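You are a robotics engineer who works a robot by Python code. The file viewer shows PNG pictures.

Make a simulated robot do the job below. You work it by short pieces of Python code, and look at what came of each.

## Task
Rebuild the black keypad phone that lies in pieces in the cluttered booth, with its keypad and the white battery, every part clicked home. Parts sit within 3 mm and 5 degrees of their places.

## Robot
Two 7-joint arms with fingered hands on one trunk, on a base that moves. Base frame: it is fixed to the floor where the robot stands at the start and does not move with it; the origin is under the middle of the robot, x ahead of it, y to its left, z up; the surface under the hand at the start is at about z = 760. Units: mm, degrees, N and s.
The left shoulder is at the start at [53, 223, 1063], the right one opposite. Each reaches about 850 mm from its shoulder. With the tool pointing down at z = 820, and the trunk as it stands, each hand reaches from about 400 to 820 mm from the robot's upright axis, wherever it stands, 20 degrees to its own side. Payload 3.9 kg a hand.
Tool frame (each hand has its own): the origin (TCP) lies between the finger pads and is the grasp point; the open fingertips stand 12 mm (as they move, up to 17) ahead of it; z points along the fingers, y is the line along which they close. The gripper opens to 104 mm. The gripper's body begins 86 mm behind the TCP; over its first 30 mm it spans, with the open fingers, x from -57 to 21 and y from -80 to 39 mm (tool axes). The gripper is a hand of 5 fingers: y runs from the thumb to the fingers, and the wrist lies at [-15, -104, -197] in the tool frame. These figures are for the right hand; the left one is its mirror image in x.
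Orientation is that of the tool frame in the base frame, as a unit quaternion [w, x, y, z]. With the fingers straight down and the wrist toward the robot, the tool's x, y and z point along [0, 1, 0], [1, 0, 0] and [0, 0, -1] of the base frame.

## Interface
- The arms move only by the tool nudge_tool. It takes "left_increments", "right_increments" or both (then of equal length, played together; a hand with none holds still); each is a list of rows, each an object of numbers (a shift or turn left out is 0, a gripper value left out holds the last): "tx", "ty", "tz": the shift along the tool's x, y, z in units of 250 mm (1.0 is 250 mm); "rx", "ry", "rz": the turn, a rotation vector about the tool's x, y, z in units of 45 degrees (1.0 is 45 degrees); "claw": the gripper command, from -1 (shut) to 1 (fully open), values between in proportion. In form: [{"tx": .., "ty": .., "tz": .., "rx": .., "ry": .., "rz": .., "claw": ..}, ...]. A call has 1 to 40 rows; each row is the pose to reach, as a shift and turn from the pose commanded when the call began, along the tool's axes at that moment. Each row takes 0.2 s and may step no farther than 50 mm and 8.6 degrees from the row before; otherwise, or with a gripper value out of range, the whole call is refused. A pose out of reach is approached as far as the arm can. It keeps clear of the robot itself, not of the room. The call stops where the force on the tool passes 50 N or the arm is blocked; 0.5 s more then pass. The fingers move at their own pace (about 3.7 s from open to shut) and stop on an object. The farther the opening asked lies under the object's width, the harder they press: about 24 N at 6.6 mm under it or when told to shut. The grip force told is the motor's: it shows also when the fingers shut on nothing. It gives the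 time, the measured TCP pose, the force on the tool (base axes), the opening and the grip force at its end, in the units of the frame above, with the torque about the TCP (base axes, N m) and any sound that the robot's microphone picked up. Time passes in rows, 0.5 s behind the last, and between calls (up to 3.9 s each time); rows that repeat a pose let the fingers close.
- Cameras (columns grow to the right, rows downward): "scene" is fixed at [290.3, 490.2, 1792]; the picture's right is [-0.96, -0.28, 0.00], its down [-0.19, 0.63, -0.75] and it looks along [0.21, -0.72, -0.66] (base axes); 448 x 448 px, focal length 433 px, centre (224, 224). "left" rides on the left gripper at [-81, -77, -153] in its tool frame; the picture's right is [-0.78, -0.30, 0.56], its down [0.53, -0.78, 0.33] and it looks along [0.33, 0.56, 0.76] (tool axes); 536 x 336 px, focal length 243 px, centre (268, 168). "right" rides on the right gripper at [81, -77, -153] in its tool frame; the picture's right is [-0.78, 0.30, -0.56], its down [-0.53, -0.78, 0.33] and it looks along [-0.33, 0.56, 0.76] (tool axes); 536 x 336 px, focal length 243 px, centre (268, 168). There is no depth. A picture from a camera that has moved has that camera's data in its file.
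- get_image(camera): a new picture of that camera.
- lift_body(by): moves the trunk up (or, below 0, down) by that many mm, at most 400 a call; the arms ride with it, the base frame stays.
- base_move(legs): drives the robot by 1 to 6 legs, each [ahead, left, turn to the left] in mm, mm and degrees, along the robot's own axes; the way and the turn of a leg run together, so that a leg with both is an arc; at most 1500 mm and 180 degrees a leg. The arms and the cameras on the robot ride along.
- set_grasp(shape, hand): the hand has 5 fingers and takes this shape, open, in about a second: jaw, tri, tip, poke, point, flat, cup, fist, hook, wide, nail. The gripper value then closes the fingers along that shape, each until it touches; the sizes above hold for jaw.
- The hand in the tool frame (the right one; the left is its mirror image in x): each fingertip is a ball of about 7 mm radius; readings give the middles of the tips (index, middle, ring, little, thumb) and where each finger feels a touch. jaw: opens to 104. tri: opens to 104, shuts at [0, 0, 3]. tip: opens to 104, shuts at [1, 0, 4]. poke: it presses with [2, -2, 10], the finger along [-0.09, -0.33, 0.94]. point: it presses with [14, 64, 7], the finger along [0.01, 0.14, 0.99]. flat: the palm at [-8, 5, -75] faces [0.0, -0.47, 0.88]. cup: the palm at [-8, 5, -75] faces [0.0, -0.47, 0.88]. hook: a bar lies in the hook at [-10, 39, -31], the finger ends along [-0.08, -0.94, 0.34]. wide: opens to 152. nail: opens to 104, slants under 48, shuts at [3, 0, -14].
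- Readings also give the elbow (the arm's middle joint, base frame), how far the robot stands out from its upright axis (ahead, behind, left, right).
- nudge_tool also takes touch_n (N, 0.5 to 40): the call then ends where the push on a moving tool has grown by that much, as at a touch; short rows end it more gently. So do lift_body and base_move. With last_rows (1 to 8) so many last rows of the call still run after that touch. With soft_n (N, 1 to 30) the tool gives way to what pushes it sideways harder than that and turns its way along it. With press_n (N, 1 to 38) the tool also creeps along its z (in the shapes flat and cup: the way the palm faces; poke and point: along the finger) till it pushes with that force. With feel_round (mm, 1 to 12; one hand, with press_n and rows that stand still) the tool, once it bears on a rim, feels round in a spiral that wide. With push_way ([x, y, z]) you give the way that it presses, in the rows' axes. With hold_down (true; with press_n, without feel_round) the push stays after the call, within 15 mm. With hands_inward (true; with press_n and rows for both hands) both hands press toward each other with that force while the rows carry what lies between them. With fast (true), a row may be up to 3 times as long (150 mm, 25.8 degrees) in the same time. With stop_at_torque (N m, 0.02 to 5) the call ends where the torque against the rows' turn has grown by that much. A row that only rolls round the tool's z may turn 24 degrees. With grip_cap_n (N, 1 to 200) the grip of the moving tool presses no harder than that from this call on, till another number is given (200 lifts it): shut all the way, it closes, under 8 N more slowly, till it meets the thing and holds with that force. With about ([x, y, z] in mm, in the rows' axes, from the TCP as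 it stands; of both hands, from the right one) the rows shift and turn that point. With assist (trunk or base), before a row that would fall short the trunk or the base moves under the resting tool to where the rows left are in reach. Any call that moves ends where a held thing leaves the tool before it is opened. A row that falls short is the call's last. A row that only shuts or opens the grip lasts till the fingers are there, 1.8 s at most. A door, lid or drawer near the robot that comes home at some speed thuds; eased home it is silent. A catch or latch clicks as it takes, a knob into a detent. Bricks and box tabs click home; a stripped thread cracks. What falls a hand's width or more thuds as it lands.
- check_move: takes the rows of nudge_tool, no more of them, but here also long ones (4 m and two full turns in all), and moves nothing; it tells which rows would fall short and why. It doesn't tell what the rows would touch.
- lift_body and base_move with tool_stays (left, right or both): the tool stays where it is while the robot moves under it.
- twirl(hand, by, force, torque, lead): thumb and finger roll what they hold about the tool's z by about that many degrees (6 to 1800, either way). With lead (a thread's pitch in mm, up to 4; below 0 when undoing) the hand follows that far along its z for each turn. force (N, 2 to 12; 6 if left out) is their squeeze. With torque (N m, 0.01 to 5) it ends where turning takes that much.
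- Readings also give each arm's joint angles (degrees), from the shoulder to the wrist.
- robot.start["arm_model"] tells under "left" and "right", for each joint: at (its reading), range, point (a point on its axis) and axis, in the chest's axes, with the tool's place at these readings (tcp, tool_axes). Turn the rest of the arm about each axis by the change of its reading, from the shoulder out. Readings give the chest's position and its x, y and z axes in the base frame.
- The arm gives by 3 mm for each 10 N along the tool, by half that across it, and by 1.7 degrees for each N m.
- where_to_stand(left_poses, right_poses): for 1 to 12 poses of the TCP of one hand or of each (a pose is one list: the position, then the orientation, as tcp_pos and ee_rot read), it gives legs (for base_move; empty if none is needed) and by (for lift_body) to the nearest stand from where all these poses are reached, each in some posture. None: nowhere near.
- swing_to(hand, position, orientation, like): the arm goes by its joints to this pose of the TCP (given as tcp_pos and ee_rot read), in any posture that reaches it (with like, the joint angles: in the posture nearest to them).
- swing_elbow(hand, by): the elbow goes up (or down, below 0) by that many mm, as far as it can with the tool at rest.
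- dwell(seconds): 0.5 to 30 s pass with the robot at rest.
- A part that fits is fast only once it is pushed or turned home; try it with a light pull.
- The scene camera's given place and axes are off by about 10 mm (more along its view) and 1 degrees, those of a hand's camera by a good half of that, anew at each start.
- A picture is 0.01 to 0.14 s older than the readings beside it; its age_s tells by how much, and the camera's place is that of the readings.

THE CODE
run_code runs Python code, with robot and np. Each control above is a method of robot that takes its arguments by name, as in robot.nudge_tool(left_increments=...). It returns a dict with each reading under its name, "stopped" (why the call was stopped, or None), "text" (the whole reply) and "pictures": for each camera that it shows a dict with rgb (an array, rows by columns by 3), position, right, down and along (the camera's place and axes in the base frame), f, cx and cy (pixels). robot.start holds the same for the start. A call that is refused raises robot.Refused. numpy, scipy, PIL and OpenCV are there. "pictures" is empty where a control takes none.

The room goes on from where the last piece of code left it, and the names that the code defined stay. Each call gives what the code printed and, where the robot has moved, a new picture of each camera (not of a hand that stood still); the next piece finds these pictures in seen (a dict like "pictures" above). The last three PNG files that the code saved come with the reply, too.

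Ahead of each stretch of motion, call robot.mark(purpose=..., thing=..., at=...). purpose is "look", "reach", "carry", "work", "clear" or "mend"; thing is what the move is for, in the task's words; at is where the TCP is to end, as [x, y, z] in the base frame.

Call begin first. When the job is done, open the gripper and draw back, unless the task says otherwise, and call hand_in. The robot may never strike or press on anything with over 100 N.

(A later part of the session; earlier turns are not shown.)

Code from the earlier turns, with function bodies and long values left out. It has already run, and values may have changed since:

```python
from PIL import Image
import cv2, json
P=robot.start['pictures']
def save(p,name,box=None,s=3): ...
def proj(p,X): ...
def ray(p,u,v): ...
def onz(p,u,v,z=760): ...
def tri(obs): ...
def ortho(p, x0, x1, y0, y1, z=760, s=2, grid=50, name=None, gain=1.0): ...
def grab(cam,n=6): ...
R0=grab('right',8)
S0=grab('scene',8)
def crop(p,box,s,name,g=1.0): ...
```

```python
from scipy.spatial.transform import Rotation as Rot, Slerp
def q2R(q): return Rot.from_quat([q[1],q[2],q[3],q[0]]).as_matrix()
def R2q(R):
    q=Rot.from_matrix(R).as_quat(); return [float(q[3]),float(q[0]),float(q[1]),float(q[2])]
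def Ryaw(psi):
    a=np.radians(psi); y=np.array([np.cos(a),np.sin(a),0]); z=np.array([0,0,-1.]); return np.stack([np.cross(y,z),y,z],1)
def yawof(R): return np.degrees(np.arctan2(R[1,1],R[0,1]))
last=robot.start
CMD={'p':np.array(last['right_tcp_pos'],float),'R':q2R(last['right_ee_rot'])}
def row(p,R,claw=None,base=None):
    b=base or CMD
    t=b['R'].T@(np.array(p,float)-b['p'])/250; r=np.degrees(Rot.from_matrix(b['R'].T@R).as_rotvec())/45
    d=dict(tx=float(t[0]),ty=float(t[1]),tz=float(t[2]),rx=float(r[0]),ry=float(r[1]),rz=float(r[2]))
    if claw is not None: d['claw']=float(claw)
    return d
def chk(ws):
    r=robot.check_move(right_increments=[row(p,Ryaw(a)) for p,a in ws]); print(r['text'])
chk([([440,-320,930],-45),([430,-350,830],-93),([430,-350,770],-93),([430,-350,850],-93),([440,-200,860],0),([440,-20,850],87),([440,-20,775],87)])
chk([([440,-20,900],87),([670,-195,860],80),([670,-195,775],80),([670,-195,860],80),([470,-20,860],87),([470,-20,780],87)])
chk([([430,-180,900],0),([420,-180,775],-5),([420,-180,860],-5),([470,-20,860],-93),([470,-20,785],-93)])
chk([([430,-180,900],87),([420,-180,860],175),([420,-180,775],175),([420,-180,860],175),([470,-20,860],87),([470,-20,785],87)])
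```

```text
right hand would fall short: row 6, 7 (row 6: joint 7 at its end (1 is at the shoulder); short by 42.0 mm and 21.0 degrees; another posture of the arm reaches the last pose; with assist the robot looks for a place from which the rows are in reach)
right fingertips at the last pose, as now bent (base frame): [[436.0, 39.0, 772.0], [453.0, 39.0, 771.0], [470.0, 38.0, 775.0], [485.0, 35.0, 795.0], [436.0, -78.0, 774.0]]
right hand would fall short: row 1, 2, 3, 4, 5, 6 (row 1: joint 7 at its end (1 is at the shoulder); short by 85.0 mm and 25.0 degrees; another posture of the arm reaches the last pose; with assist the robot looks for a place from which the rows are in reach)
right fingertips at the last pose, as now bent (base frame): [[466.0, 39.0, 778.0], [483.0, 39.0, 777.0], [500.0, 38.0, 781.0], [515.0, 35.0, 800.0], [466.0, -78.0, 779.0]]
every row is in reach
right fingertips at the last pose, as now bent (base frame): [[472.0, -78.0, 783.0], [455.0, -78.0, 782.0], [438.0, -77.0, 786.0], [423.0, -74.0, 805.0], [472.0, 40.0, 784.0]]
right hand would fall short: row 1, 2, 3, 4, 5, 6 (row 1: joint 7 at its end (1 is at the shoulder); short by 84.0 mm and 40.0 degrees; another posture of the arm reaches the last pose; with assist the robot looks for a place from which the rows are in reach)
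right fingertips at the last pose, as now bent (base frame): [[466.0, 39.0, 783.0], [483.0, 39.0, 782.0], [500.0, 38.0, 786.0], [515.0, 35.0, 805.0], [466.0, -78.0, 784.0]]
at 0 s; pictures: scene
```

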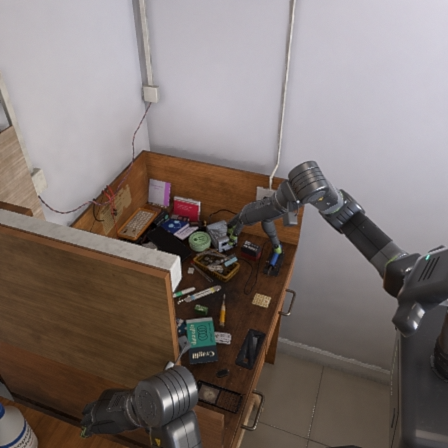

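```python
from scipy.optimize import least_squares
AM=robot.start['arm_model']['right']
at=np.array(AM['at']);pts=np.array(AM['point']);axs=np.array(AM['axis']);axs/=np.linalg.norm(axs,axis=1)[:,None];rng=np.array(AM['range'])
Cp=np.array(robot.start['chest position']);Ca=np.array(robot.start['chest axes']).T
def fk(q,full=False):
    R=np.eye(3);t=np.zeros(3);J=[]
    for i in range(7):
        J.append(Cp+Ca@(R@pts[i]+t))
        Ri=Rot.from_rotvec(axs[i]*np.radians(q[i]-at[i])).as_matrix()
        t=R@(pts[i]-Ri@pts[i])+t; R=R@Ri
    p=Cp+Ca@(R@np.array(AM['tcp'])+t); Rt=Ca@R@np.array(AM['tool_axes']).T
    return (p,Rt,np.array(J)) if full else (p,Rt)
print(fk(at,True))
def ik(p,R,q0,w=0.02):
    def f(q):
        a,b=fk(q); return np.r_[a-p,np.degrees(Rot.from_matrix(b.T@R).as_rotvec())*3,w*(q-q0)]
    s=least_squares(f,np.clip(q0,rng[:,0]+1.01,rng[:,1]-1.01),bounds=(rng[:,0]+1,rng[:,1]-1),max_nfev=60)
    return s.x,np.linalg.norm(s.fun[:6])
flip=at.copy();flip[4]+=180;flip[5]*=-1;flip[6]+=180
for nm,p in [('keypad',[428,-350,775]),('shell',[460,-18,780]),('board',[670,-195,775]),('cover',[420,-180,775])]:
    for pn,q00 in [('cur',at),('flip',flip)]:
        print(nm,pn)
        qz,e=ik(np.array(p,float),Ryaw(0),q00)
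        for sg in (1,-1):
            q=qz
            for a in range(0,181,30):
                if sg==-1 and a==0: continue
                q,e=ik(np.array(p,float),Ryaw(sg*a),q)
                print('  ',sg*a,np.round(q),round(e,1),np.round(fk(q,True)[2][3]))
                if e>2:break
```

```text
(array([ 447.52939, -270.29473, 1064.74055]), array([[ 1.58970000e-04,  1.00002459e+00,  9.20030000e-04],
       [ 1.00000057e+00, -1.93410000e-04, -2.91770000e-04],
       [-3.35310000e-04,  9.19910000e-04, -1.00002513e+00]]), array([[  53.93414, -154.29652, 1063.12657],
       [  53.83531, -223.79653, 1063.10015],
       [ 110.5413 , -303.6911 , 1054.79092],
       [ 254.5422 , -483.1873 , 1050.12807],
       [ 293.52376, -427.3305 , 1121.64811],
       [ 342.91198, -285.11536, 1261.83857],
       [ 375.99876, -285.18844, 1217.9663 ]]))
keypad cur
   0 [  55.   85.  -64.  127. -134.   53. -125.] 0.0 [  92. -549. 1039.]
   30 [ 135.   85. -146.  119. -104.   35. -171.] 5.6 [  94. -549. 1072.]
   -30 [  56.   76.  -63.  130. -144.   82.  -93.] 0.0 [ 131. -537. 1004.]
   -60 [  58.   64.  -61.  125. -143.  108.  -70.] 0.0 [ 182. -510.  965.]
   -90 [  84.   58.  -89.  115. -122.  114.  -35.] 0.0 [ 239. -490. 1015.]
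   -120 [  94.   52. -100.  103. -102.  114.   -9.] 0.0 [ 269. -471. 1040.]
   -150 [ 93.  51. -98.  91. -87. 114.  12.] 0.0 [ 276. -464. 1038.]
   -180 [ 91.  52. -95.  83. -74. 110.  33.] 0.0 [ 268. -470. 1033.]
keypad flip
   0 [ 55.  85. -64. 127.  46. -53.  55.] 0.0 [  92. -549. 1039.]
   30 [ 55.  87. -63. 118.  79. -39.   2.] 0.0 [  84. -550. 1047.]
   60 [ 55.  82. -58. 106. 108. -52. -48.] 0.0 [ 107. -546. 1027.]
   90 [ 59.  72. -57.  93. 115. -76. -78.] 0.0 [ 151. -531.  998.]
   120 [  66.   63.  -60.   84.  112.  -97. -100.] 0.0 [ 199. -507.  982.]
   150 [  71.   55.  -64.   80.  105. -112. -122.] 0.0 [ 237. -482.  978.]
   180 [  85.   52.  -86.   83.  102. -114. -146.] 0.0 [ 265. -471. 1015.]
   -30 [ 56.  76. -63. 130.  36. -81.  87.] 0.0 [ 131. -537. 1004.]
   -60 [  58.   64.  -61.  125.   37. -108.  110.] 0.0 [ 181. -510.  965.]
   -90 [  84.   58.  -89.  115.   58. -114.  145.] 0.0 [ 239. -490. 1015.]
   -120 [  93.   52. -100.  103.   78. -114.  171.] 0.2 [ 269. -471. 1040.]
   -150 [ 120.   36. -146.   83.  121.  -91.  171.] 29.7 [ 311. -409. 1147.]
shell cur
   0 [  66.   21.  -72.  116. -154.  101. -103.] 0.0 [ 320. -323.  899.]
   30 [  67.   30.  -71.  117. -142.   79. -130.] 0.0 [ 307. -372.  916.]
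   60 [  70.   34.  -71.  111. -119.   63. -168.] 0.0 [ 304. -392.  934.]
   90 [ 124.   17. -146.  102. -163.  -17. -105.] 18.8 [ 346. -308. 1186.]
   -30 [  78.   13.  -85.  108. -143.  114.  -66.] 0.0 [ 357. -281.  952.]
   -60 [  92.    5.  -98.   95. -116.  114.  -32.] 0.0 [ 379. -234. 1023.]
   -90 [  96.   -0. -102.   81.  -96.  114.   -9.] 0.0 [ 381. -202. 1043.]
   -120 [  96.   -2. -102.   68.  -82.  114.   11.] 0.0 [ 380. -191. 1042.]
   -150 [ 93.  -0. -98.  60. -71. 112.  33.] 0.0 [ 380. -203. 1029.]
   -180 [ 91.   6. -94.  61. -63. 103.  57.] 0.0 [ 379. -239. 1020.]
shell flip
   0 [  66.   21.  -72.  116.   26. -101.   77.] 0.0 [ 320. -324.  899.]
   30 [ 67.  30. -72. 117.  38. -79.  50.] 0.0 [ 307. -372.  916.]
   60 [ 69.  34. -69. 111.  61. -64.  11.] 0.0 [ 302. -390.  928.]
   90 [ 69.  30. -65.  99.  84. -70. -31.] 0.0 [ 311. -372.  924.]
   120 [ 71.  22. -64.  84.  97. -85. -65.] 0.0 [ 334. -331.  929.]
   150 [  76.   13.  -67.   71.  101. -101.  -92.] 0.0 [ 355. -280.  946.]
   180 [  81.    5.  -74.   61.   99. -114. -119.] 0.0 [ 368. -233.  968.]
   -30 [  78.   13.  -85.  108.   37. -114.  114.] 0.0 [ 357. -281.  952.]
   -60 [  92.    5.  -98.   95.   64. -114.  148.] 0.0 [ 379. -234. 1023.]
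   -90 [  96.   -0. -102.   81.   84. -114.  171.] 0.0 [ 381. -202. 1043.]
   -120 [ 119.  -18. -146.   66.  143.  -88.  171.] 9.5 [ 347. -109. 1155.]
board cur
   0 [  71.   31.  -59.   76. -140.   69. -140.] 0.0 [ 315. -377.  936.]
   30 [  99.   36. -108.   71.  -91.   36. -171.] 5.0 [ 330. -401. 1057.]
   -30 [  72.   23.  -59.   73. -154.   86. -111.] 0.0 [ 333. -337.  932.]
   -60 [  75.   13.  -59.   58. -161.  100.  -89.] 0.0 [ 354. -279.  942.]
   -90 [  83.   -2.  -56.   27. -162.  104.  -71.] 0.0 [ 371. -197.  985.]
   -120 [  89.   -8.  -53.    7. -157.  103.  -49.] 25.9 [ 373. -162. 1020.]
board flip
   0 [ 71.  31. -59.  76.  40. -69.  40.] 0.0 [ 315. -377.  936.]
   30 [ 70.  32. -54.  69.  62. -62.  -3.] 0.0 [ 312. -383.  937.]
   60 [ 74.  25. -48.  50.  80. -72. -49.] 0.0 [ 334. -350.  947.]
   90 [ 88.   9. -48.   7.  86. -86. -97.] 6.5 [ 376. -263. 1016.]
   -30 [ 72.  23. -59.  73.  26. -86.  69.] 0.0 [ 333. -337.  932.]
   -60 [  75.   13.  -59.   58.   19. -100.   91.] 0.0 [ 354. -279.  942.]
   -90 [  83.   -2.  -56.   27.   18. -104.  109.] 0.0 [ 371. -197.  985.]
   -120 [  88.   -9.  -34.    7.    4. -104.  130.] 25.9 [ 373. -162. 1020.]
cover cur
   0 [  52.   52.  -59.  135. -150.   90. -111.] 0.0 [ 209. -473.  916.]
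   30 [  54.   62.  -58.  131. -132.   65. -144.] 0.0 [ 181. -504.  950.]
   60 [ 128.   53. -146.  123. -100.   18. -171.] 4.8 [ 240. -480. 1148.]
   -30 [  58.   42.  -66.  132. -154.  114.  -83.] 0.0 [ 255. -428.  903.]
   -60 [  90.   35.  -99.  122. -124.  114.  -34.] 0.0 [ 329. -396. 1016.]
   -90 [  95.   29. -103.  111. -103.  114.   -8.] 0.0 [ 349. -365. 1042.]
   -120 [  95.   28. -101.   99.  -88.  114.   14.] 0.0 [ 352. -358. 1038.]
   -150 [ 93.  30. -98.  91. -76. 111.  34.] 0.0 [ 347. -368. 1029.]
   -180 [ 91.  35. -95.  88. -66. 103.  55.] 0.0 [ 332. -393. 1024.]
cover flip
   0 [ 52.  52. -59. 135.  30. -90.  69.] 0.0 [ 209. -473.  916.]
   30 [ 54.  62. -58. 131.  48. -65.  36.] 0.0 [ 181. -504.  950.]
   60 [ 55.  62. -56. 121.  76. -58.  -9.] 0.0 [ 182. -506.  955.]
   90 [ 57.  56. -54. 110.  96. -71. -47.] 0.0 [ 210. -485.  941.]
   120 [ 63.  47. -56.  98. 103. -90. -75.] 0.0 [ 251. -452.  934.]
   150 [  68.   39.  -61.   90.  104. -106.  -98.] 0.0 [ 289. -415.  937.]
   180 [  78.   34.  -75.   88.  103. -114. -121.] 0.0 [ 320. -389.  966.]
   -30 [  58.   42.  -66.  132.   26. -114.   97.] 0.0 [ 255. -428.  903.]
   -60 [  90.   35.  -99.  122.   56. -114.  146.] 0.0 [ 329. -396. 1016.]
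   -90 [  95.   29. -103.  110.   77. -114.  171.] 3.1 [ 348. -367. 1040.]
at 0 s; pictures: none, as the robot has not moved
```

```python
qg,e=ik(np.array([432,-345,900.]),Ryaw(-60),np.array([70,62,-70,122,45,-108,120.]));print(qg.round(),e)
qg2,e=ik(np.array([432,-345,900.]),Ryaw(-93),np.array([84,58,-89,115,58,-114,145.]));print(qg2.round(),e)
qg3,e=ik(np.array([440,-320,950.]),Ryaw(-30),np.array([70,62,-60,122,45,-100,100.]));print(qg3.round(),e)
for g in (qg,qg2,qg3):
  for s in np.linspace(0,1,9):
    p,R,J=fk(at+(g-at)*s,True); print(round(s,2),p.round(),R[:,2].round(2),'wrist',J[5].round(),'cam',(p+R@[81,-77,-153]).round())
  print()
# partition
for u,v in [(223,415),(223,440),(170,271),(178,355),(180,257)]:
    d=ray(S0,u,v); print((u,v),[(S0['position']+d*(y-S0['position'][1])/d[1]).round() for y in (135,150)])
print(robot.where_to_stand(right_poses=[[665,-195,772]+R2q(Ryaw(80)),[665,-195,850]+R2q(Ryaw(80)),[660,-145,772]+R2q(Ryaw(78)),[440,-18,775]+R2q(Ryaw(87))])['text'])
```

```text
[  96.   66.  -79.  127.   59. -114.  112.] 0.01673488776320543
[ 122.   55. -112.  116.   81. -114.  147.] 0.013687068787315515
[  82.   67.  -53.  130.   60. -108.   78.] 0.004623540807140926
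0.0 [ 448. -270. 1065.] [ 0. -0. -1.] wrist [ 343. -285. 1262.] cam [ 370. -189. 1218.]
0.12 [ 427. -137. 1087.] [-0.14  0.63 -0.76] wrist [ 350. -276. 1244.] cam [ 379. -173. 1267.]
0.25 [ 390.  -56. 1167.] [-0.29  0.95 -0.06] wrist [ 356. -269. 1226.] cam [ 416. -201. 1287.]
0.38 [ 406.  -51. 1259.] [-0.01  0.77  0.64] wrist [ 362. -264. 1206.] cam [ 461. -231. 1236.]
0.5 [ 481. -100. 1290.] [0.61 0.32 0.73] wrist [ 366. -260. 1185.] cam [ 462. -225. 1149.]
0.62 [ 561. -167. 1229.] [ 0.99 -0.04  0.15] wrist [ 368. -259. 1164.] cam [ 425. -190. 1100.]
0.75 [ 588. -231. 1106.] [ 0.83 -0.12 -0.55] wrist [ 369. -258. 1142.] cam [ 411. -165. 1104.]
0.88 [ 540. -289.  979.] [ 0.39 -0.03 -0.92] wrist [ 369. -260. 1119.] cam [ 442. -181. 1099.]
1.0 [ 432. -345.  900.] [ 0.  0. -1.] wrist [ 367. -262. 1097.] cam [ 464. -238. 1053.]

0.0 [ 448. -270. 1065.] [ 0. -0. -1.] wrist [ 343. -285. 1262.] cam [ 370. -189. 1218.]
0.12 [ 423. -123. 1088.] [-0.19  0.66 -0.73] wrist [ 358. -265. 1248.] cam [ 390. -163. 1270.]
0.25 [ 391.  -35. 1168.] [-0.3   0.95  0.02] wrist [ 371. -249. 1230.] cam [ 443. -181. 1277.]
0.38 [ 427.  -20. 1248.] [0.17 0.77 0.61] wrist [ 383. -236. 1211.] cam [ 484. -195. 1203.]
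0.5 [ 518.  -52. 1253.] [0.82 0.4  0.42] wrist [ 394. -227. 1190.] cam [ 458. -173. 1120.]
0.62 [ 595. -108. 1172.] [ 0.95  0.15 -0.28] wrist [ 404. -224. 1167.] cam [ 419. -133. 1109.]
0.75 [ 610. -179. 1050.] [ 0.59  0.13 -0.8 ] wrist [ 412. -224. 1144.] cam [ 449. -122. 1132.]
0.88 [ 549. -261.  942.] [ 0.24  0.16 -0.96] wrist [ 418. -230. 1121.] cam [ 512. -176. 1107.]
1.0 [ 432. -345.  900.] [ 0.  0. -1.] wrist [ 423. -240. 1097.] cam [ 517. -272. 1053.]

0.0 [ 448. -270. 1065.] [ 0. -0. -1.] wrist [ 343. -285. 1262.] cam [ 370. -189. 1218.]
0.12 [ 423. -143. 1093.] [-0.13  0.62 -0.78] wrist [ 345. -283. 1248.] cam [ 368. -179. 1270.]
0.25 [ 378.  -67. 1180.] [-0.33  0.94 -0.12] wrist [ 346. -282. 1234.] cam [ 391. -210. 1303.]
0.38 [ 377.  -69. 1285.] [-0.17  0.76  0.62] wrist [ 347. -281. 1220.] cam [ 435. -249. 1276.]
0.5 [ 440. -126. 1339.] [0.38 0.29 0.88] wrist [ 348. -280. 1205.] cam [ 454. -256. 1202.]
0.62 [ 524. -196. 1299.] [ 0.89 -0.1   0.45] wrist [ 347. -280. 1191.] cam [ 429. -229. 1139.]
0.75 [ 568. -252. 1184.] [ 0.93 -0.22 -0.3 ] wrist [ 346. -280. 1176.] cam [ 396. -198. 1123.]
0.88 [ 537. -289. 1048.] [ 0.52 -0.13 -0.84] wrist [ 344. -280. 1162.] cam [ 396. -190. 1127.]
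1.0 [ 440. -320.  950.] [ 0.  0. -1.] wrist [ 342. -281. 1147.] cam [ 414. -211. 1103.]

(223, 415) [array([397., 135., 998.]), array([ 393.,  150., 1032.])]
(223, 440) [array([398., 135., 889.]), array([393., 150., 928.])]
(170, 271) [array([ 470.,  135., 1367.]), array([ 463.,  150., 1385.])]
(178, 355) [array([ 474.,  135., 1164.]), array([ 466.,  150., 1191.])]
(180, 257) [array([ 454.,  135., 1398.]), array([ 447.,  150., 1415.])]
legs: [[75.0, 0.0, 0.0]]
by: -100.0
at 0 s; pictures: scene
```

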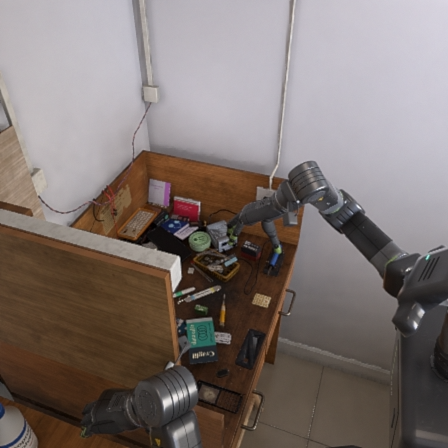

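```python
VIEWS=[]
def addview(p,r,name):
    p=dict(p);p['tp']=np.array(r['right_tcp_pos'],float);p['tR']=q2R(r['right_ee_rot']);p['name']=name;p['tips']=np.array(r['right_fingertips']);p['raw']={k:np.array(p[k]) for k in('position','right','down','along')}
    VIEWS.append(p);return p
V0=addview(R0,robot.start,'start')
def show(r):
    global last
    last=r
    R=q2R(r['right_ee_rot'])
    print('stopped:',r['stopped'],'| t',r['clock'],'tcp',r['right_tcp_pos'],'yaw %.1f'%yawof(R),'zdir',R[:,2].round(3),'F',r['right_ft_force'],'M',r['right_moment'],'gap',r['right_finger_gap'],'grip',r['right_grip_force'])
    for l in r['text'].split('\n'):
        if not l.startswith(('left_','right_tcp','right_ee','right_ft','right_moment','right_finger_gap','right_grip_force','clock','stands out','chest axes','right_shape')): print('   ',l)
    print('    left',r['left_tcp_pos'],r['left_ft_force'])
robot.mark(purpose='reach',thing='keypad',at=[428,-352,770])
r=robot.set_grasp(shape='nail',hand='right');show(r)
r=robot.swing_to(hand='right',position=[435,-340,900],orientation=R2q(Ryaw(-60)),like=[float(v) for v in qg]);show(r)
CMD={'p':np.array([435,-340,900.]),'R':Ryaw(-60)}
V1=addview(grab('right'),r,'k1')
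crop(V1,(0,0,536,336),3,'a.png',1.2)
```

```text
stopped: None | t 0.9 tcp [449.6, -270.6, 1062.8] yaw 0.1 zdir [-0.001  0.001 -1.   ] F [0.1, 0.7, 0.4] M [0.01, -0.02, 0.03] gap 103.2 grip 0.3
    right_fingertips: [[1.0, 58.1, 3.0], [-9.8, -2.7, -42.8], [-25.1, -8.0, -51.7], [-38.3, -9.1, -54.8], [0.7, -59.1, 1.8]]
    right_joint angles: [90.3, 54.4, -36.0, 118.7, -106.1, 113.6, -131.0]
    right_elbow: [254.7, -483.0, 1050.3]
    trunk travel left (down, up): [-186.0, 206.0]
    robot x, y, heading: [-1.5, 0.7, 0.1]
    chest position: [16.4, -1.4, 1068.5]
    left [573.9, 188.6, 987.3] [0.1, -0.1, 0.2]
stopped: None | t 7.3 tcp [435.1, -339.5, 900.3] yaw -59.7 zdir [-0.003  0.003 -1.   ] F [0.3, 0.1, -0.1] M [0.03, 0.03, -0.03] gap 104.1 grip 0.1
    right_fingertips: [[0.7, 57.9, 1.9], [-9.2, -3.2, -46.4], [-24.9, -7.1, -55.7], [-36.4, -8.8, -60.9], [0.2, -59.4, 1.7]]
    right_joint angles: [96.9, 65.2, -80.4, 126.8, 60.2, -113.8, 112.2]
    right_elbow: [207.4, -513.2, 1060.7]
    trunk travel left (down, up): [-186.0, 206.0]
    robot x, y, heading: [-1.5, 0.7, 0.1]
    chest position: [16.3, -1.6, 1068.5]
    left [573.9, 188.4, 987.2] [0.3, -0.5, 0.0]
at 7 s; pictures: scene, right, a.png
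```

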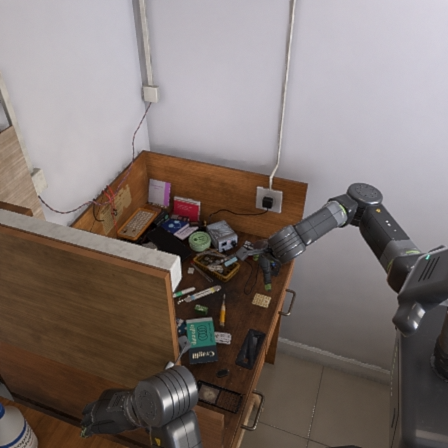

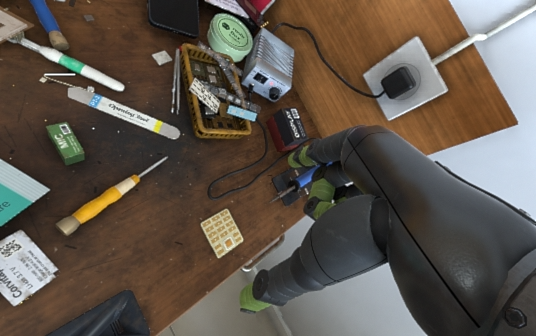

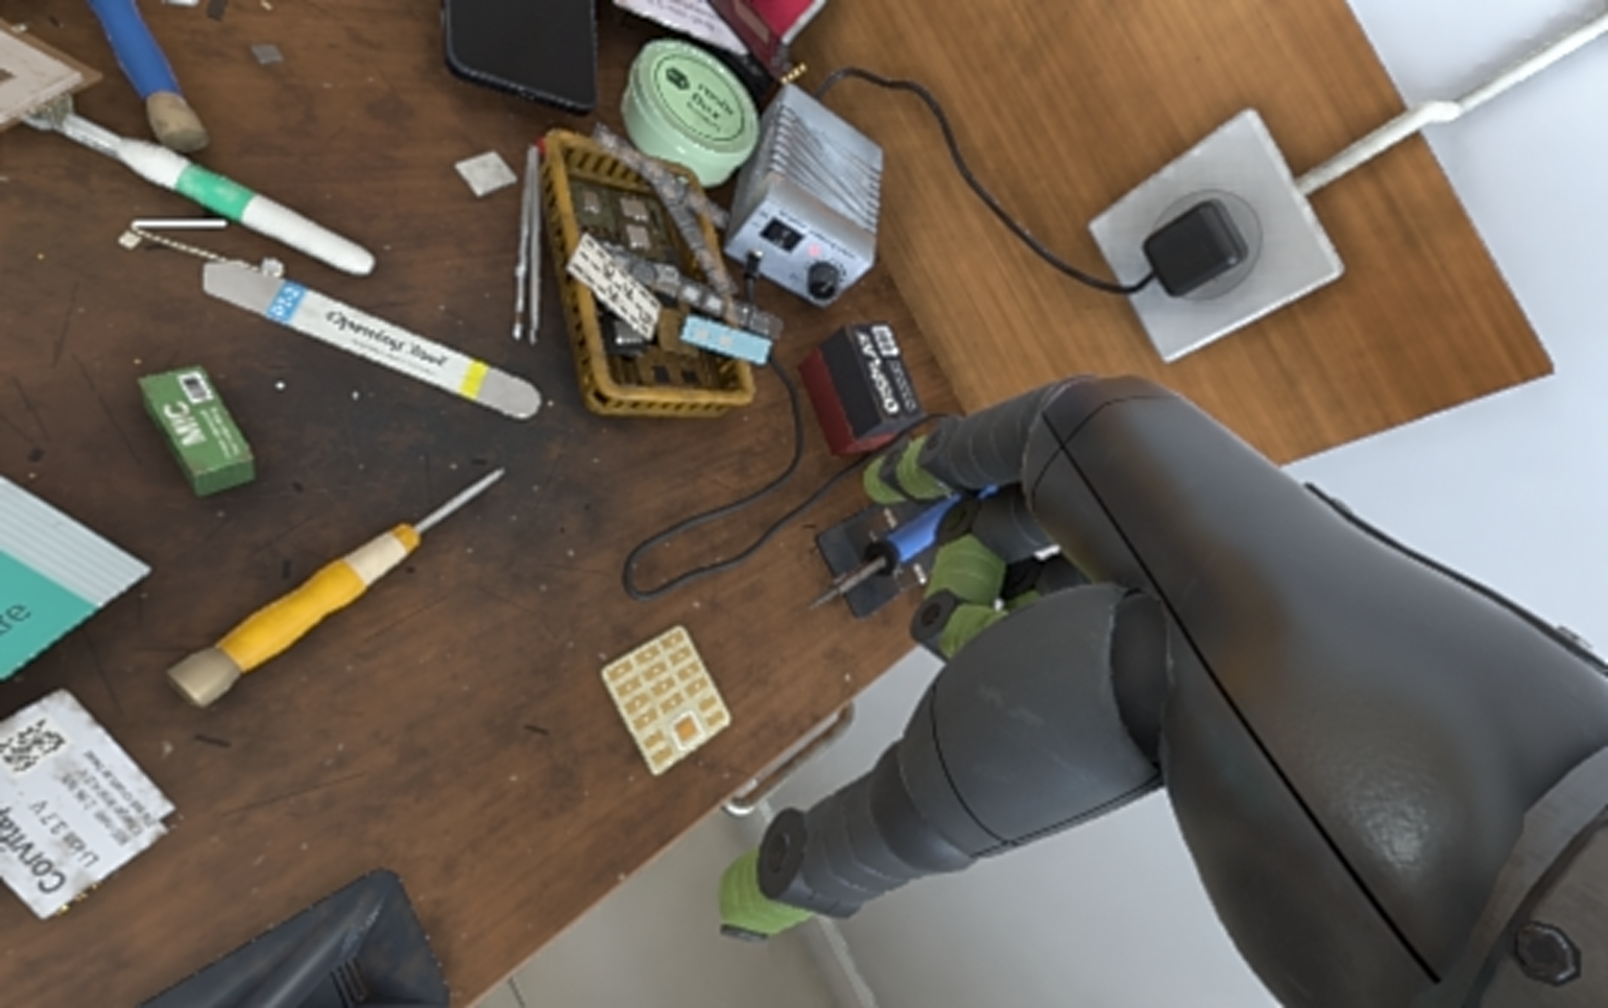

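```python
a=ortho(V0,380,480,-400,-300,s=7,grid=10);b=ortho(V1,380,480,-400,-300,s=7,grid=10)
Image.fromarray(np.hstack([a,b])).save('a.png')
for v in (V0,V1):
    print(v['tR'].T@(v['position']-v['tp']), (v['tR'].T@np.stack([v['right'],v['down'],v['along']],1)).round(4).T)
a=ortho(V0,380,760,-520,-160,s=2,grid=50);b=ortho(V1,380,760,-520,-160,s=2,grid=50)
Image.fromarray(np.hstack([a,b])).save('b.png')
```

```text
[  82.02330284  -77.29841117 -151.37510833] [[-0.7755  0.2945 -0.5583]
 [-0.5338 -0.7782  0.3308]
 [-0.3371  0.5547  0.7607]]
[  81.77536271  -77.33088104 -151.93493637] [[-0.7785  0.2947 -0.5542]
 [-0.5323 -0.7778  0.3342]
 [-0.3326  0.5551  0.7625]]
at 7 s; pictures: a.png, b.png
```

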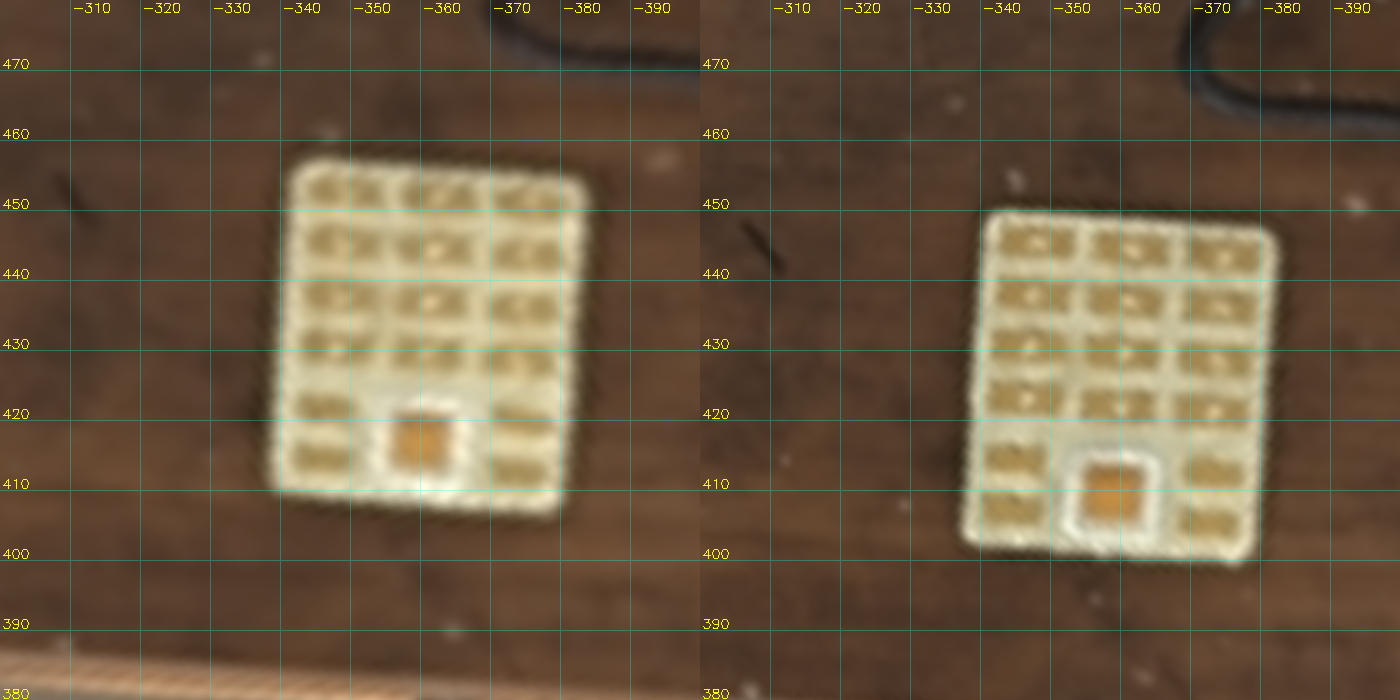

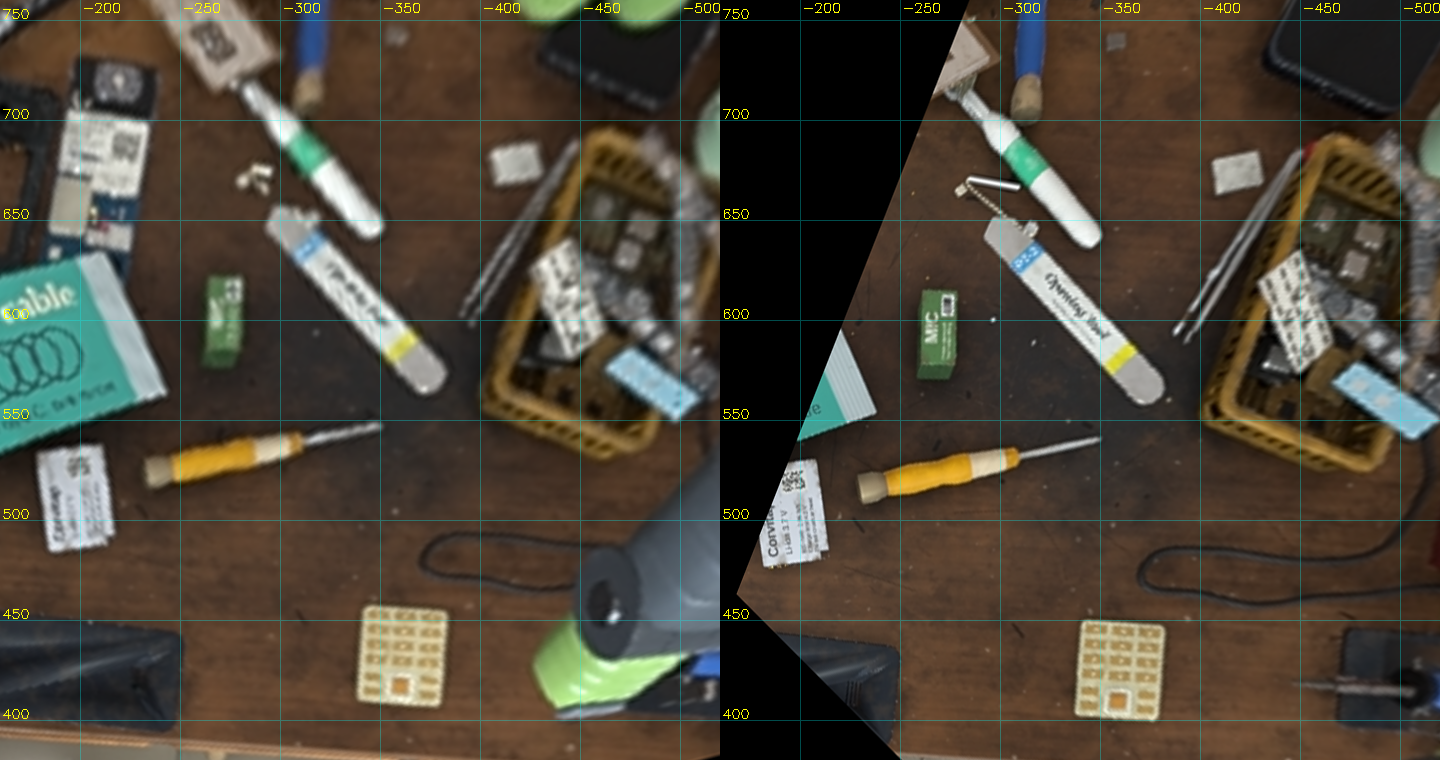

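```python
CLAW=1.0
def g2c(g): return float(np.clip(g/52.-1,-1,1))
def plan(ws,step=35,rstep=7.5,nmin=2,smooth=True):
    # ws: list of (pos, yaw or R); flowing path with eased ends
    ps=[CMD['p']]+[np.array(w[0],float) for w in ws]
    Rs=[CMD['R']]+[(Ryaw(w[1]) if np.isscalar(w[1]) else w[1]) for w in ws]
    L=[max(np.linalg.norm(ps[i+1]-ps[i])/step,np.degrees(Rot.from_matrix(Rs[i].T@Rs[i+1]).magnitude())/rstep,1e-3) for i in range(len(ws))]
    S=np.r_[0,np.cumsum(L)];T=S[-1]
    n=max(nmin,int(np.ceil(T+(1.2 if smooth else 0))))
    w=np.ones(n)
    if smooth and n>=3: w[0]=.5;w[-1]=.4
    s=np.cumsum(w)/w.sum()*T; s[-1]=T
    sl=Slerp(S,Rot.from_matrix(np.array(Rs)));ps=np.array(ps)
    return [(np.array([np.interp(x,S,ps[:,k]) for k in range(3)]),sl(min(x,T)).as_matrix()) for x in s]
def go(ws,gap=None,step=35,rstep=7.5,nmin=2,check=False,smooth=True,**kw):
    global CMD,CLAW
    pl=plan(ws,step,rstep,nmin,smooth)
    rows=[row(p,R,None if gap is None else g2c(gap)) for p,R in pl]
    if check: print(len(rows),robot.check_move(right_increments=rows)['text']);return
    r=robot.nudge_tool(right_increments=rows,**kw)
    if r['stopped'] or 'press_n' in kw: CMD={'p':np.array(r['right_tcp_pos'],float),'R':pl[-1][1]}
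    else: CMD={'p':pl[-1][0],'R':pl[-1][1]}
    show(r);return r
w=[([424,-354,805],-94)]
go(w,check=True)
r=go(w,gap=56)
V2=addview(grab('right'),r,'k2')
crop(V2,(0,0,536,336),3,'a.png',1.2)
a=ortho(V2,380,480,-400,-300,s=7,grid=10,name='b.png')
```

```text
6 every row is in reach
right fingertips at the last pose, as now bent (base frame): [[421.0, -412.0, 803.0], [415.0, -350.0, 852.0], [400.0, -345.0, 860.0], [389.0, -343.0, 866.0], [428.0, -294.0, 803.0]]
stopped: None | t 9.0 tcp [422.5, -352.6, 803.7] yaw -94.0 zdir [ 0.     0.002 -1.   ] F [1.0, 0.1, -0.8] M [0.01, -0.02, 0.02] gap 55.9 grip 0.1
    right_fingertips: [[-0.1, 35.3, -8.1], [-9.2, -3.2, -46.4], [-24.9, -7.1, -55.7], [-35.8, -8.3, -62.3], [-0.2, -36.0, -9.1]]
    right_joint angles: [98.3, 58.4, -101.0, 116.7, 67.2, -112.8, 150.8]
    right_elbow: [241.4, -490.3, 1055.8]
    right joints allow a turn about the tool's z of: [20.0, -310.0]
    trunk travel left (down, up): [-186.0, 206.0]
    robot x, y, heading: [-1.5, 0.7, 0.1]
    chest position: [16.7, -1.5, 1068.2]
    left [573.9, 188.5, 987.3] [0.2, 0.6, 0.2]
at 9 s; pictures: scene, right, a.png, b.png
```

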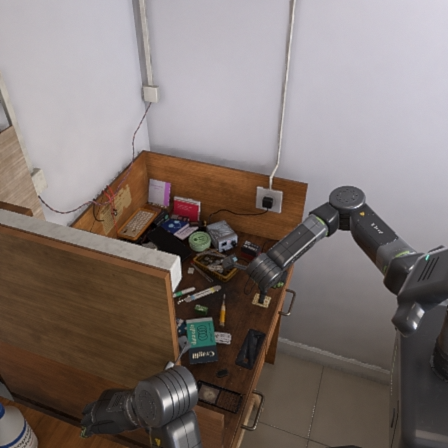

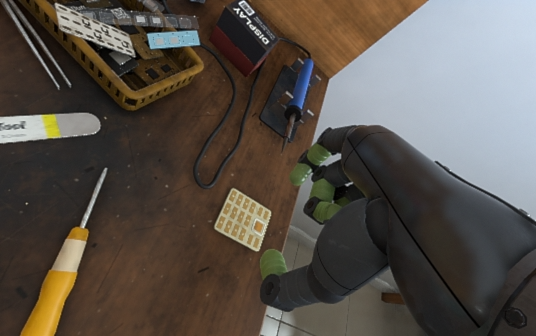

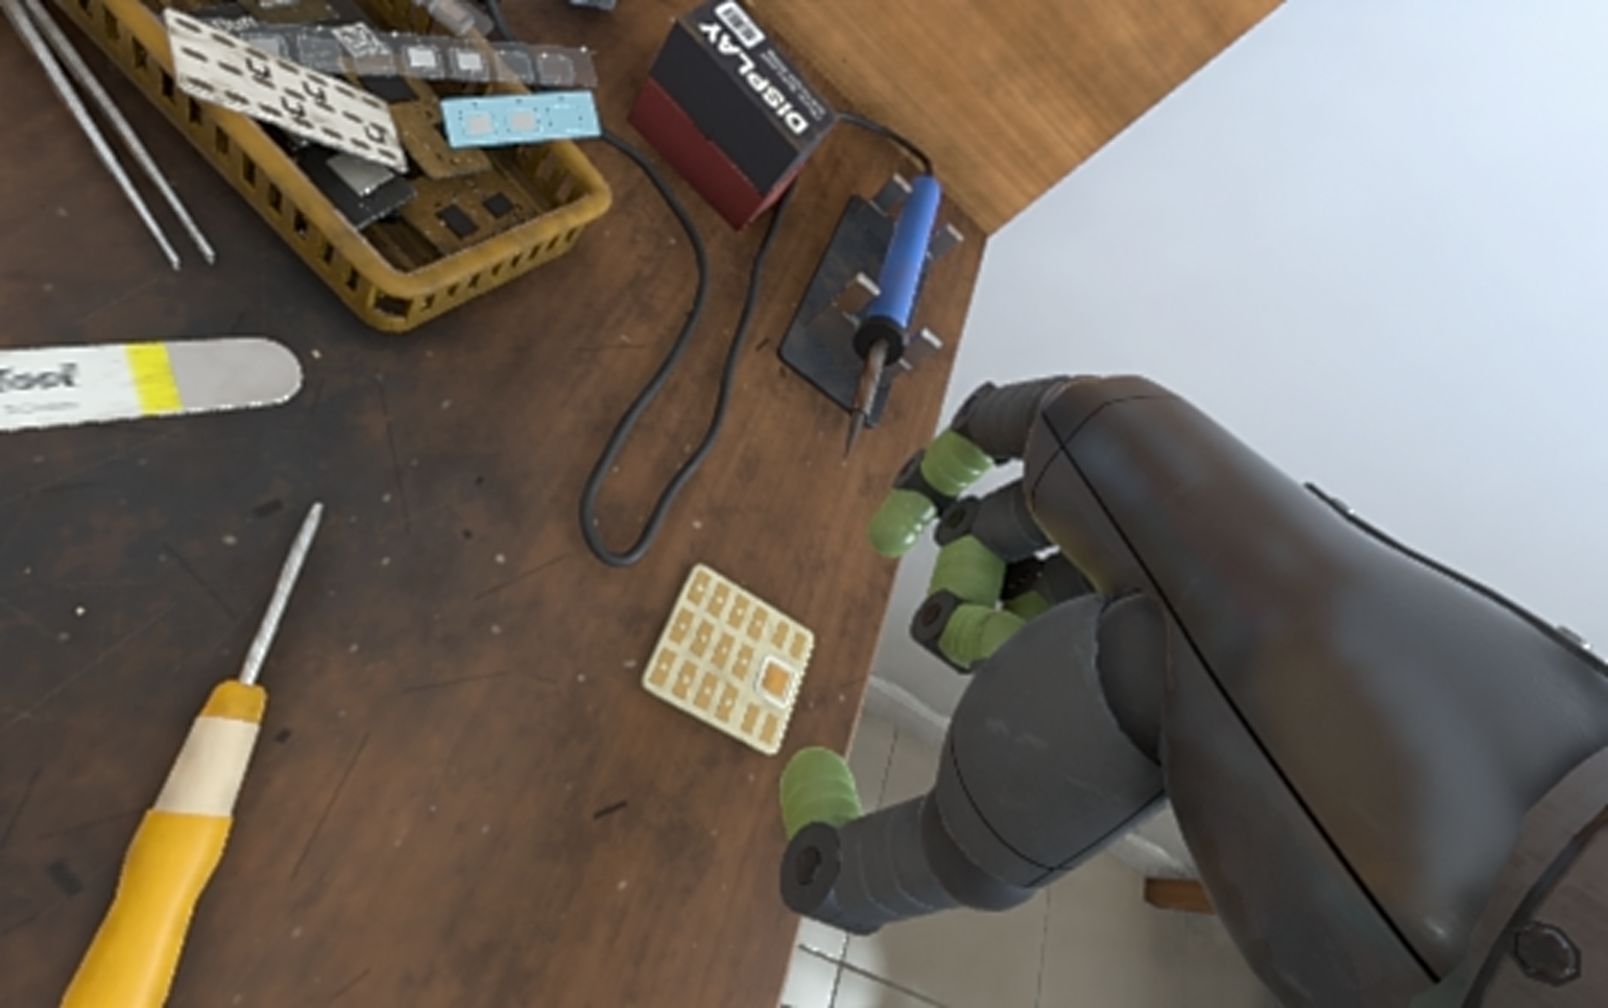

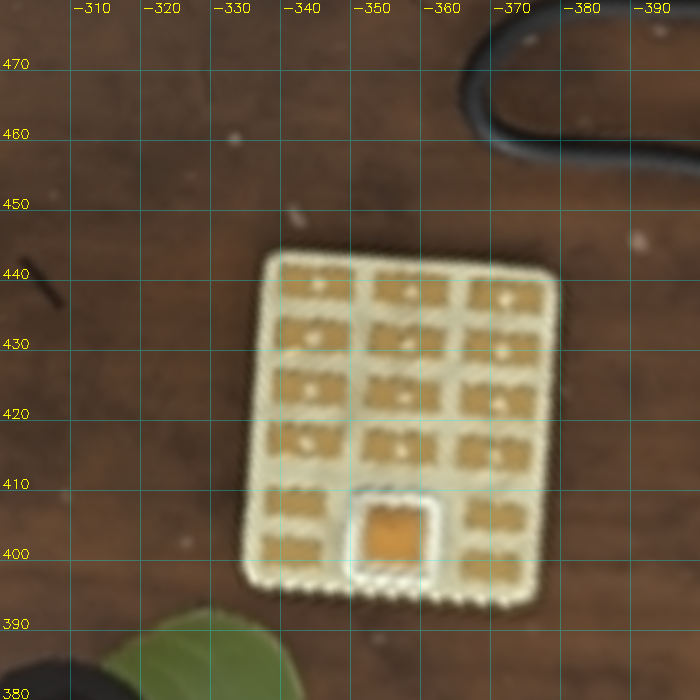

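```python
HM=np.full((336,536),255,np.uint8)
cv2.fillPoly(HM,[np.array([(232,336),(232,285),(255,245),(285,235),(280,150),(330,120),(385,118),(536,200),(536,336)])],0)
HM[:3]=0;HM[-3:]=0;HM[:,:3]=0;HM[:,-3:]=0
CAL=np.zeros(6);ZT=760.
def corr(v,c,d=None):
    raw=v['raw'];A=np.stack([raw['right'],raw['down'],raw['along']],1)
    U,_,Wt=np.linalg.svd(A);A=U@Wt
    c=c+(d if d is not None else 0)
    B=A@Rot.from_rotvec(np.radians(c[3:6])).as_matrix()
    return dict(position=raw['position']+A@c[:3],right=B[:,0],down=B[:,1],along=B[:,2],f=v['f'],cx=v['cx'],cy=v['cy'])
def apply():
    for v in VIEWS: v.update(corr(v,CAL,v.get('d')))
MATCH={}
def match(i,j,s=1.5,box=(375,800,-560,140),half=13,srch=22,thr=0.8,excl=[]):
    a,b=VIEWS[i],VIEWS[j];out=[]
    ims=[];ms=[]
    for v in (a,b):
        g=cv2.cvtColor(ortho(v,*box,z=ZT,s=s,grid=0),cv2.COLOR_RGB2GRAY).astype(np.float32)
        g=np.sqrt(g+5);g=cv2.GaussianBlur(g,(0,0),1.0)-cv2.GaussianBlur(g,(0,0),7);ims.append(g)
        w=dict(v);w['rgb']=np.dstack([v.get('mask',HM)]*3);m=ortho(w,*box,z=ZT,s=s,grid=0)[...,0]
        for (x0,x1,y0,y1) in excl: m[max(0,int((box[1]-x1)*s)):int((box[1]-x0)*s),max(0,int((box[3]-y1)*s)):int((box[3]-y0)*s)]=0
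        ms.append(cv2.erode((m>250).astype(np.uint8),np.ones((2*half+3,2*half+3))))
    m=ms[0]&ms[1]
    if m.sum()<100: return
    pt=cv2.goodFeaturesToTrack(ims[0],500,0.0004,14,mask=m,blockSize=9)
    if pt is None: return
    pad=half+srch;A=np.pad(ims[0],pad);B=np.pad(ims[1],pad)
    for (c,rr) in pt[:,0].astype(int):
        T=A[rr+pad-half:rr+pad+half+1,c+pad-half:c+pad+half+1];Wn=B[rr:rr+2*pad+1,c:c+2*pad+1]
        M=cv2.matchTemplate(Wn,T,cv2.TM_CCOEFF_NORMED);_,mx,_,(x,y)=cv2.minMaxLoc(M)
        if mx<thr or x in(0,2*srch) or y in (0,2*srch):continue
        H=np.array([[M[y,x+1]+M[y,x-1]-2*mx,(M[y+1,x+1]+M[y-1,x-1]-M[y+1,x-1]-M[y-1,x+1])/4],[0,M[y+1,x]+M[y-1,x]-2*mx]]);H[1,0]=H[0,1]
        ev=np.linalg.eigvalsh(-H)
        if ev[0]<0.025: continue
        d=-np.linalg.solve(H,[(M[y,x+1]-M[y,x-1])/2,(M[y+1,x]-M[y-1,x])/2])
        f=lambda c,r_:np.array([box[1]-(r_+.5)/s,box[3]-(c+.5)/s,ZT])
        out.append(np.r_[proj(a,f(c,rr)),proj(b,f(c+x-srch+d[0],rr+y-srch+d[1]))])
    if len(out)>3: MATCH[(i,j)]=np.array(out)
    return len(out)
def rays(p,uv):
    return p['along']+((uv[:,0]-p['cx'])/p['f'])[:,None]*p['right']+((uv[:,1]-p['cy'])/p['f'])[:,None]*p['down']
def pairres(a,b,m,zt):
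    da,db=rays(a,m[:,:2]),rays(b,m[:,2:]);sa=da[:,:2]/da[:,2:];sb=db[:,:2]/db[:,2:]
    Xa=a['position'][:2]+sa*(zt-a['position'][2]);Xb=b['position'][:2]+sb*(zt-b['position'][2])
    e=Xa-Xb;u=sa-sb;n=np.linalg.norm(u,axis=1);u=u/n[:,None]
    par=(e*u).sum(1);per=e[:,0]*u[:,1]-e[:,1]*u[:,0]
    return par,per,-par/n,Xa
ZPRI=(760,5)
def calib():
    global CAL,ZT
    n=len(VIEWS)
    rob=lambda r:np.sign(r)*np.sqrt(np.log1p(r*r))
    gm=lambda r:r/np.sqrt(1+r*r/2)
    def f(x):
        cams=[corr(v,x[:6],x[7+6*k:13+6*k]) for k,v in enumerate(VIEWS)]
        res=[x[:3]/5,x[3:6]/.6,[(x[6]-ZPRI[0])/ZPRI[1]],(x[7:].reshape(n,6)/[.3,.3,.3,.1,.1,.1]).ravel()]
        for (i,j),m in MATCH.items():
            par,per,_,_=pairres(cams[i],cams[j],m,x[6]);w=min(1,np.sqrt(40/len(m)))
            res+=[w*gm(par/SG),w*rob(per/SG)]
        return np.concatenate(res)
    x=np.r_[CAL,ZT,np.concatenate([v.get('d',np.zeros(6)) for v in VIEWS])]
    for SG in (2,0.8,0.3):
        s=least_squares(f,x,max_nfev=25);x=s.x
    CAL=x[:6];ZT=x[6]
    for k,v in enumerate(VIEWS): v['d']=x[7+6*k:13+6*k]
    apply()
    sd=np.sqrt(np.diag(np.linalg.inv(s.jac.T@s.jac)))
    print('CAL',CAL.round(2),'ZT',round(ZT,2),'sd',sd[:7].round(2))
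    for v in VIEWS[-4:]: print(v['name'],v['d'].round(2))
    print([((i,j),len(m),np.median(np.abs(pairres(VIEWS[i],VIEWS[j],m,ZT)[1])).round(2)) for (i,j),m in list(MATCH.items())[-8:]])
print(match(0,1),match(0,2),match(1,2))
calib()
Image.fromarray(np.hstack([ortho(v,385,465,-395,-315,z=ZT+2,s=6,grid=10) for v in VIEWS])).save('a.png')
def drawtips(v,box,s,name,g=1.3,extra=[]):
    a=np.array(v['rgb'])[box[1]:box[3],box[0]:box[2]];a=(255*(a/255.)**(1/g)).astype(np.uint8)
    a=cv2.resize(a,None,fx=s,fy=s,interpolation=cv2.INTER_CUBIC)
    for t in v['tips'][[0,4]]:
        X=v['tp']+v['tR']@t;uv=(proj(v,X)-box[:2])*s;rad=7*v['f']/((X-v['position'])@v['along'])*s
        cv2.circle(a,tuple(int(k) for k in uv),int(rad),(255,0,0),1)
    for pl in extra:
        cv2.polylines(a,[np.round((proj(v,np.array(pl))-box[:2])*s).astype(np.int32)],True,(0,255,255),1)
    Image.fromarray(a).save(name)
drawtips(V2,(200,140,350,300),7,'b.png')
```

```text
199 82 151
CAL [-7.66 -2.36 -2.76 -0.27  0.24 -0.11] ZT 761.83 sd [2.04 1.68 2.83 0.32 0.2  0.43 3.55]
start [-0.12 -0.11 -0.08  0.06 -0.07  0.09]
k1 [ 0.23  0.16  0.38 -0.05  0.12 -0.12]
k2 [-0.14 -0.05 -0.31 -0.02 -0.04  0.03]
[((0, 1), 199, np.float64(0.14)), ((0, 2), 82, np.float64(0.14)), ((1, 2), 151, np.float64(0.09))]
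at 9 s; pictures: a.png, b.png
```

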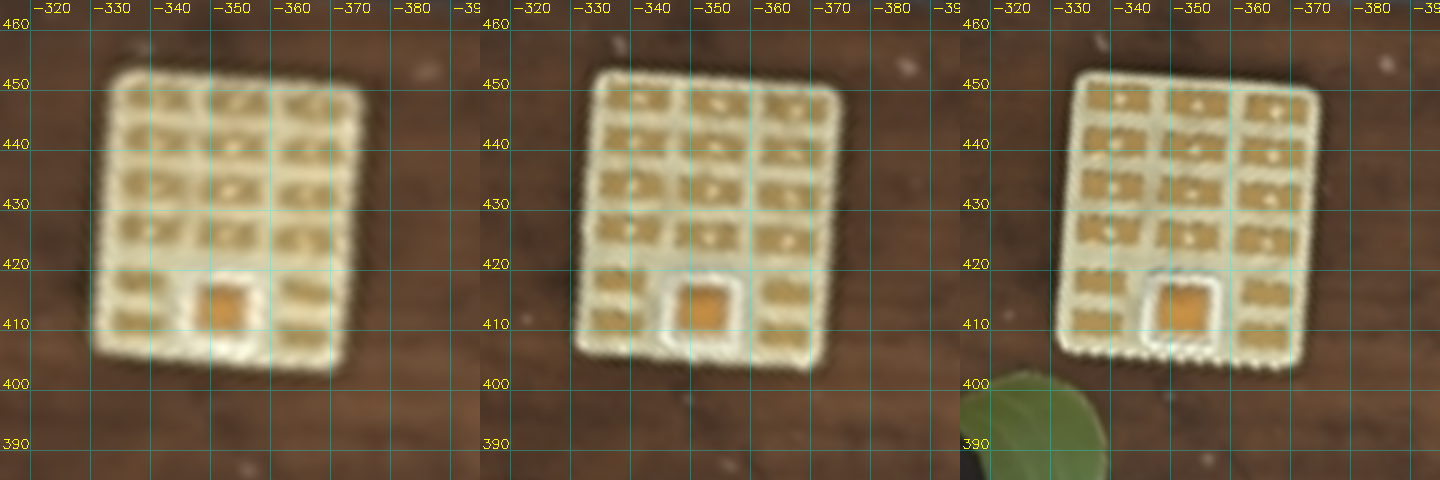

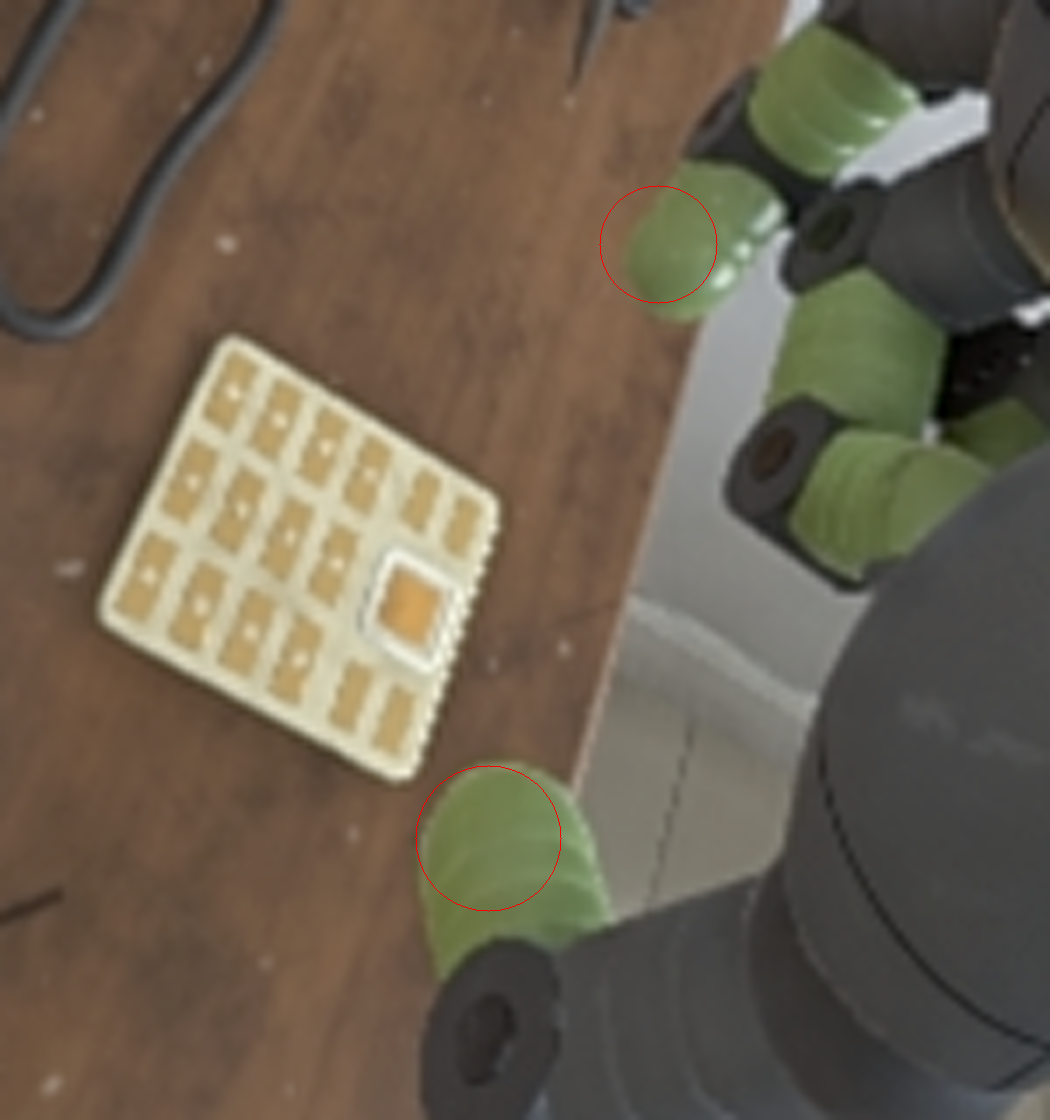

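```python
drawtips(V0,(225,130,345,325),6,'a.png');drawtips(V1,(225,130,345,325),6,'b.png')
Image.fromarray(np.hstack([np.array(Image.open('a.png')),np.array(Image.open('b.png'))])).save('a.png')
import os;os.remove('b.png')
```

```text
at 9 s; pictures: a.png
```

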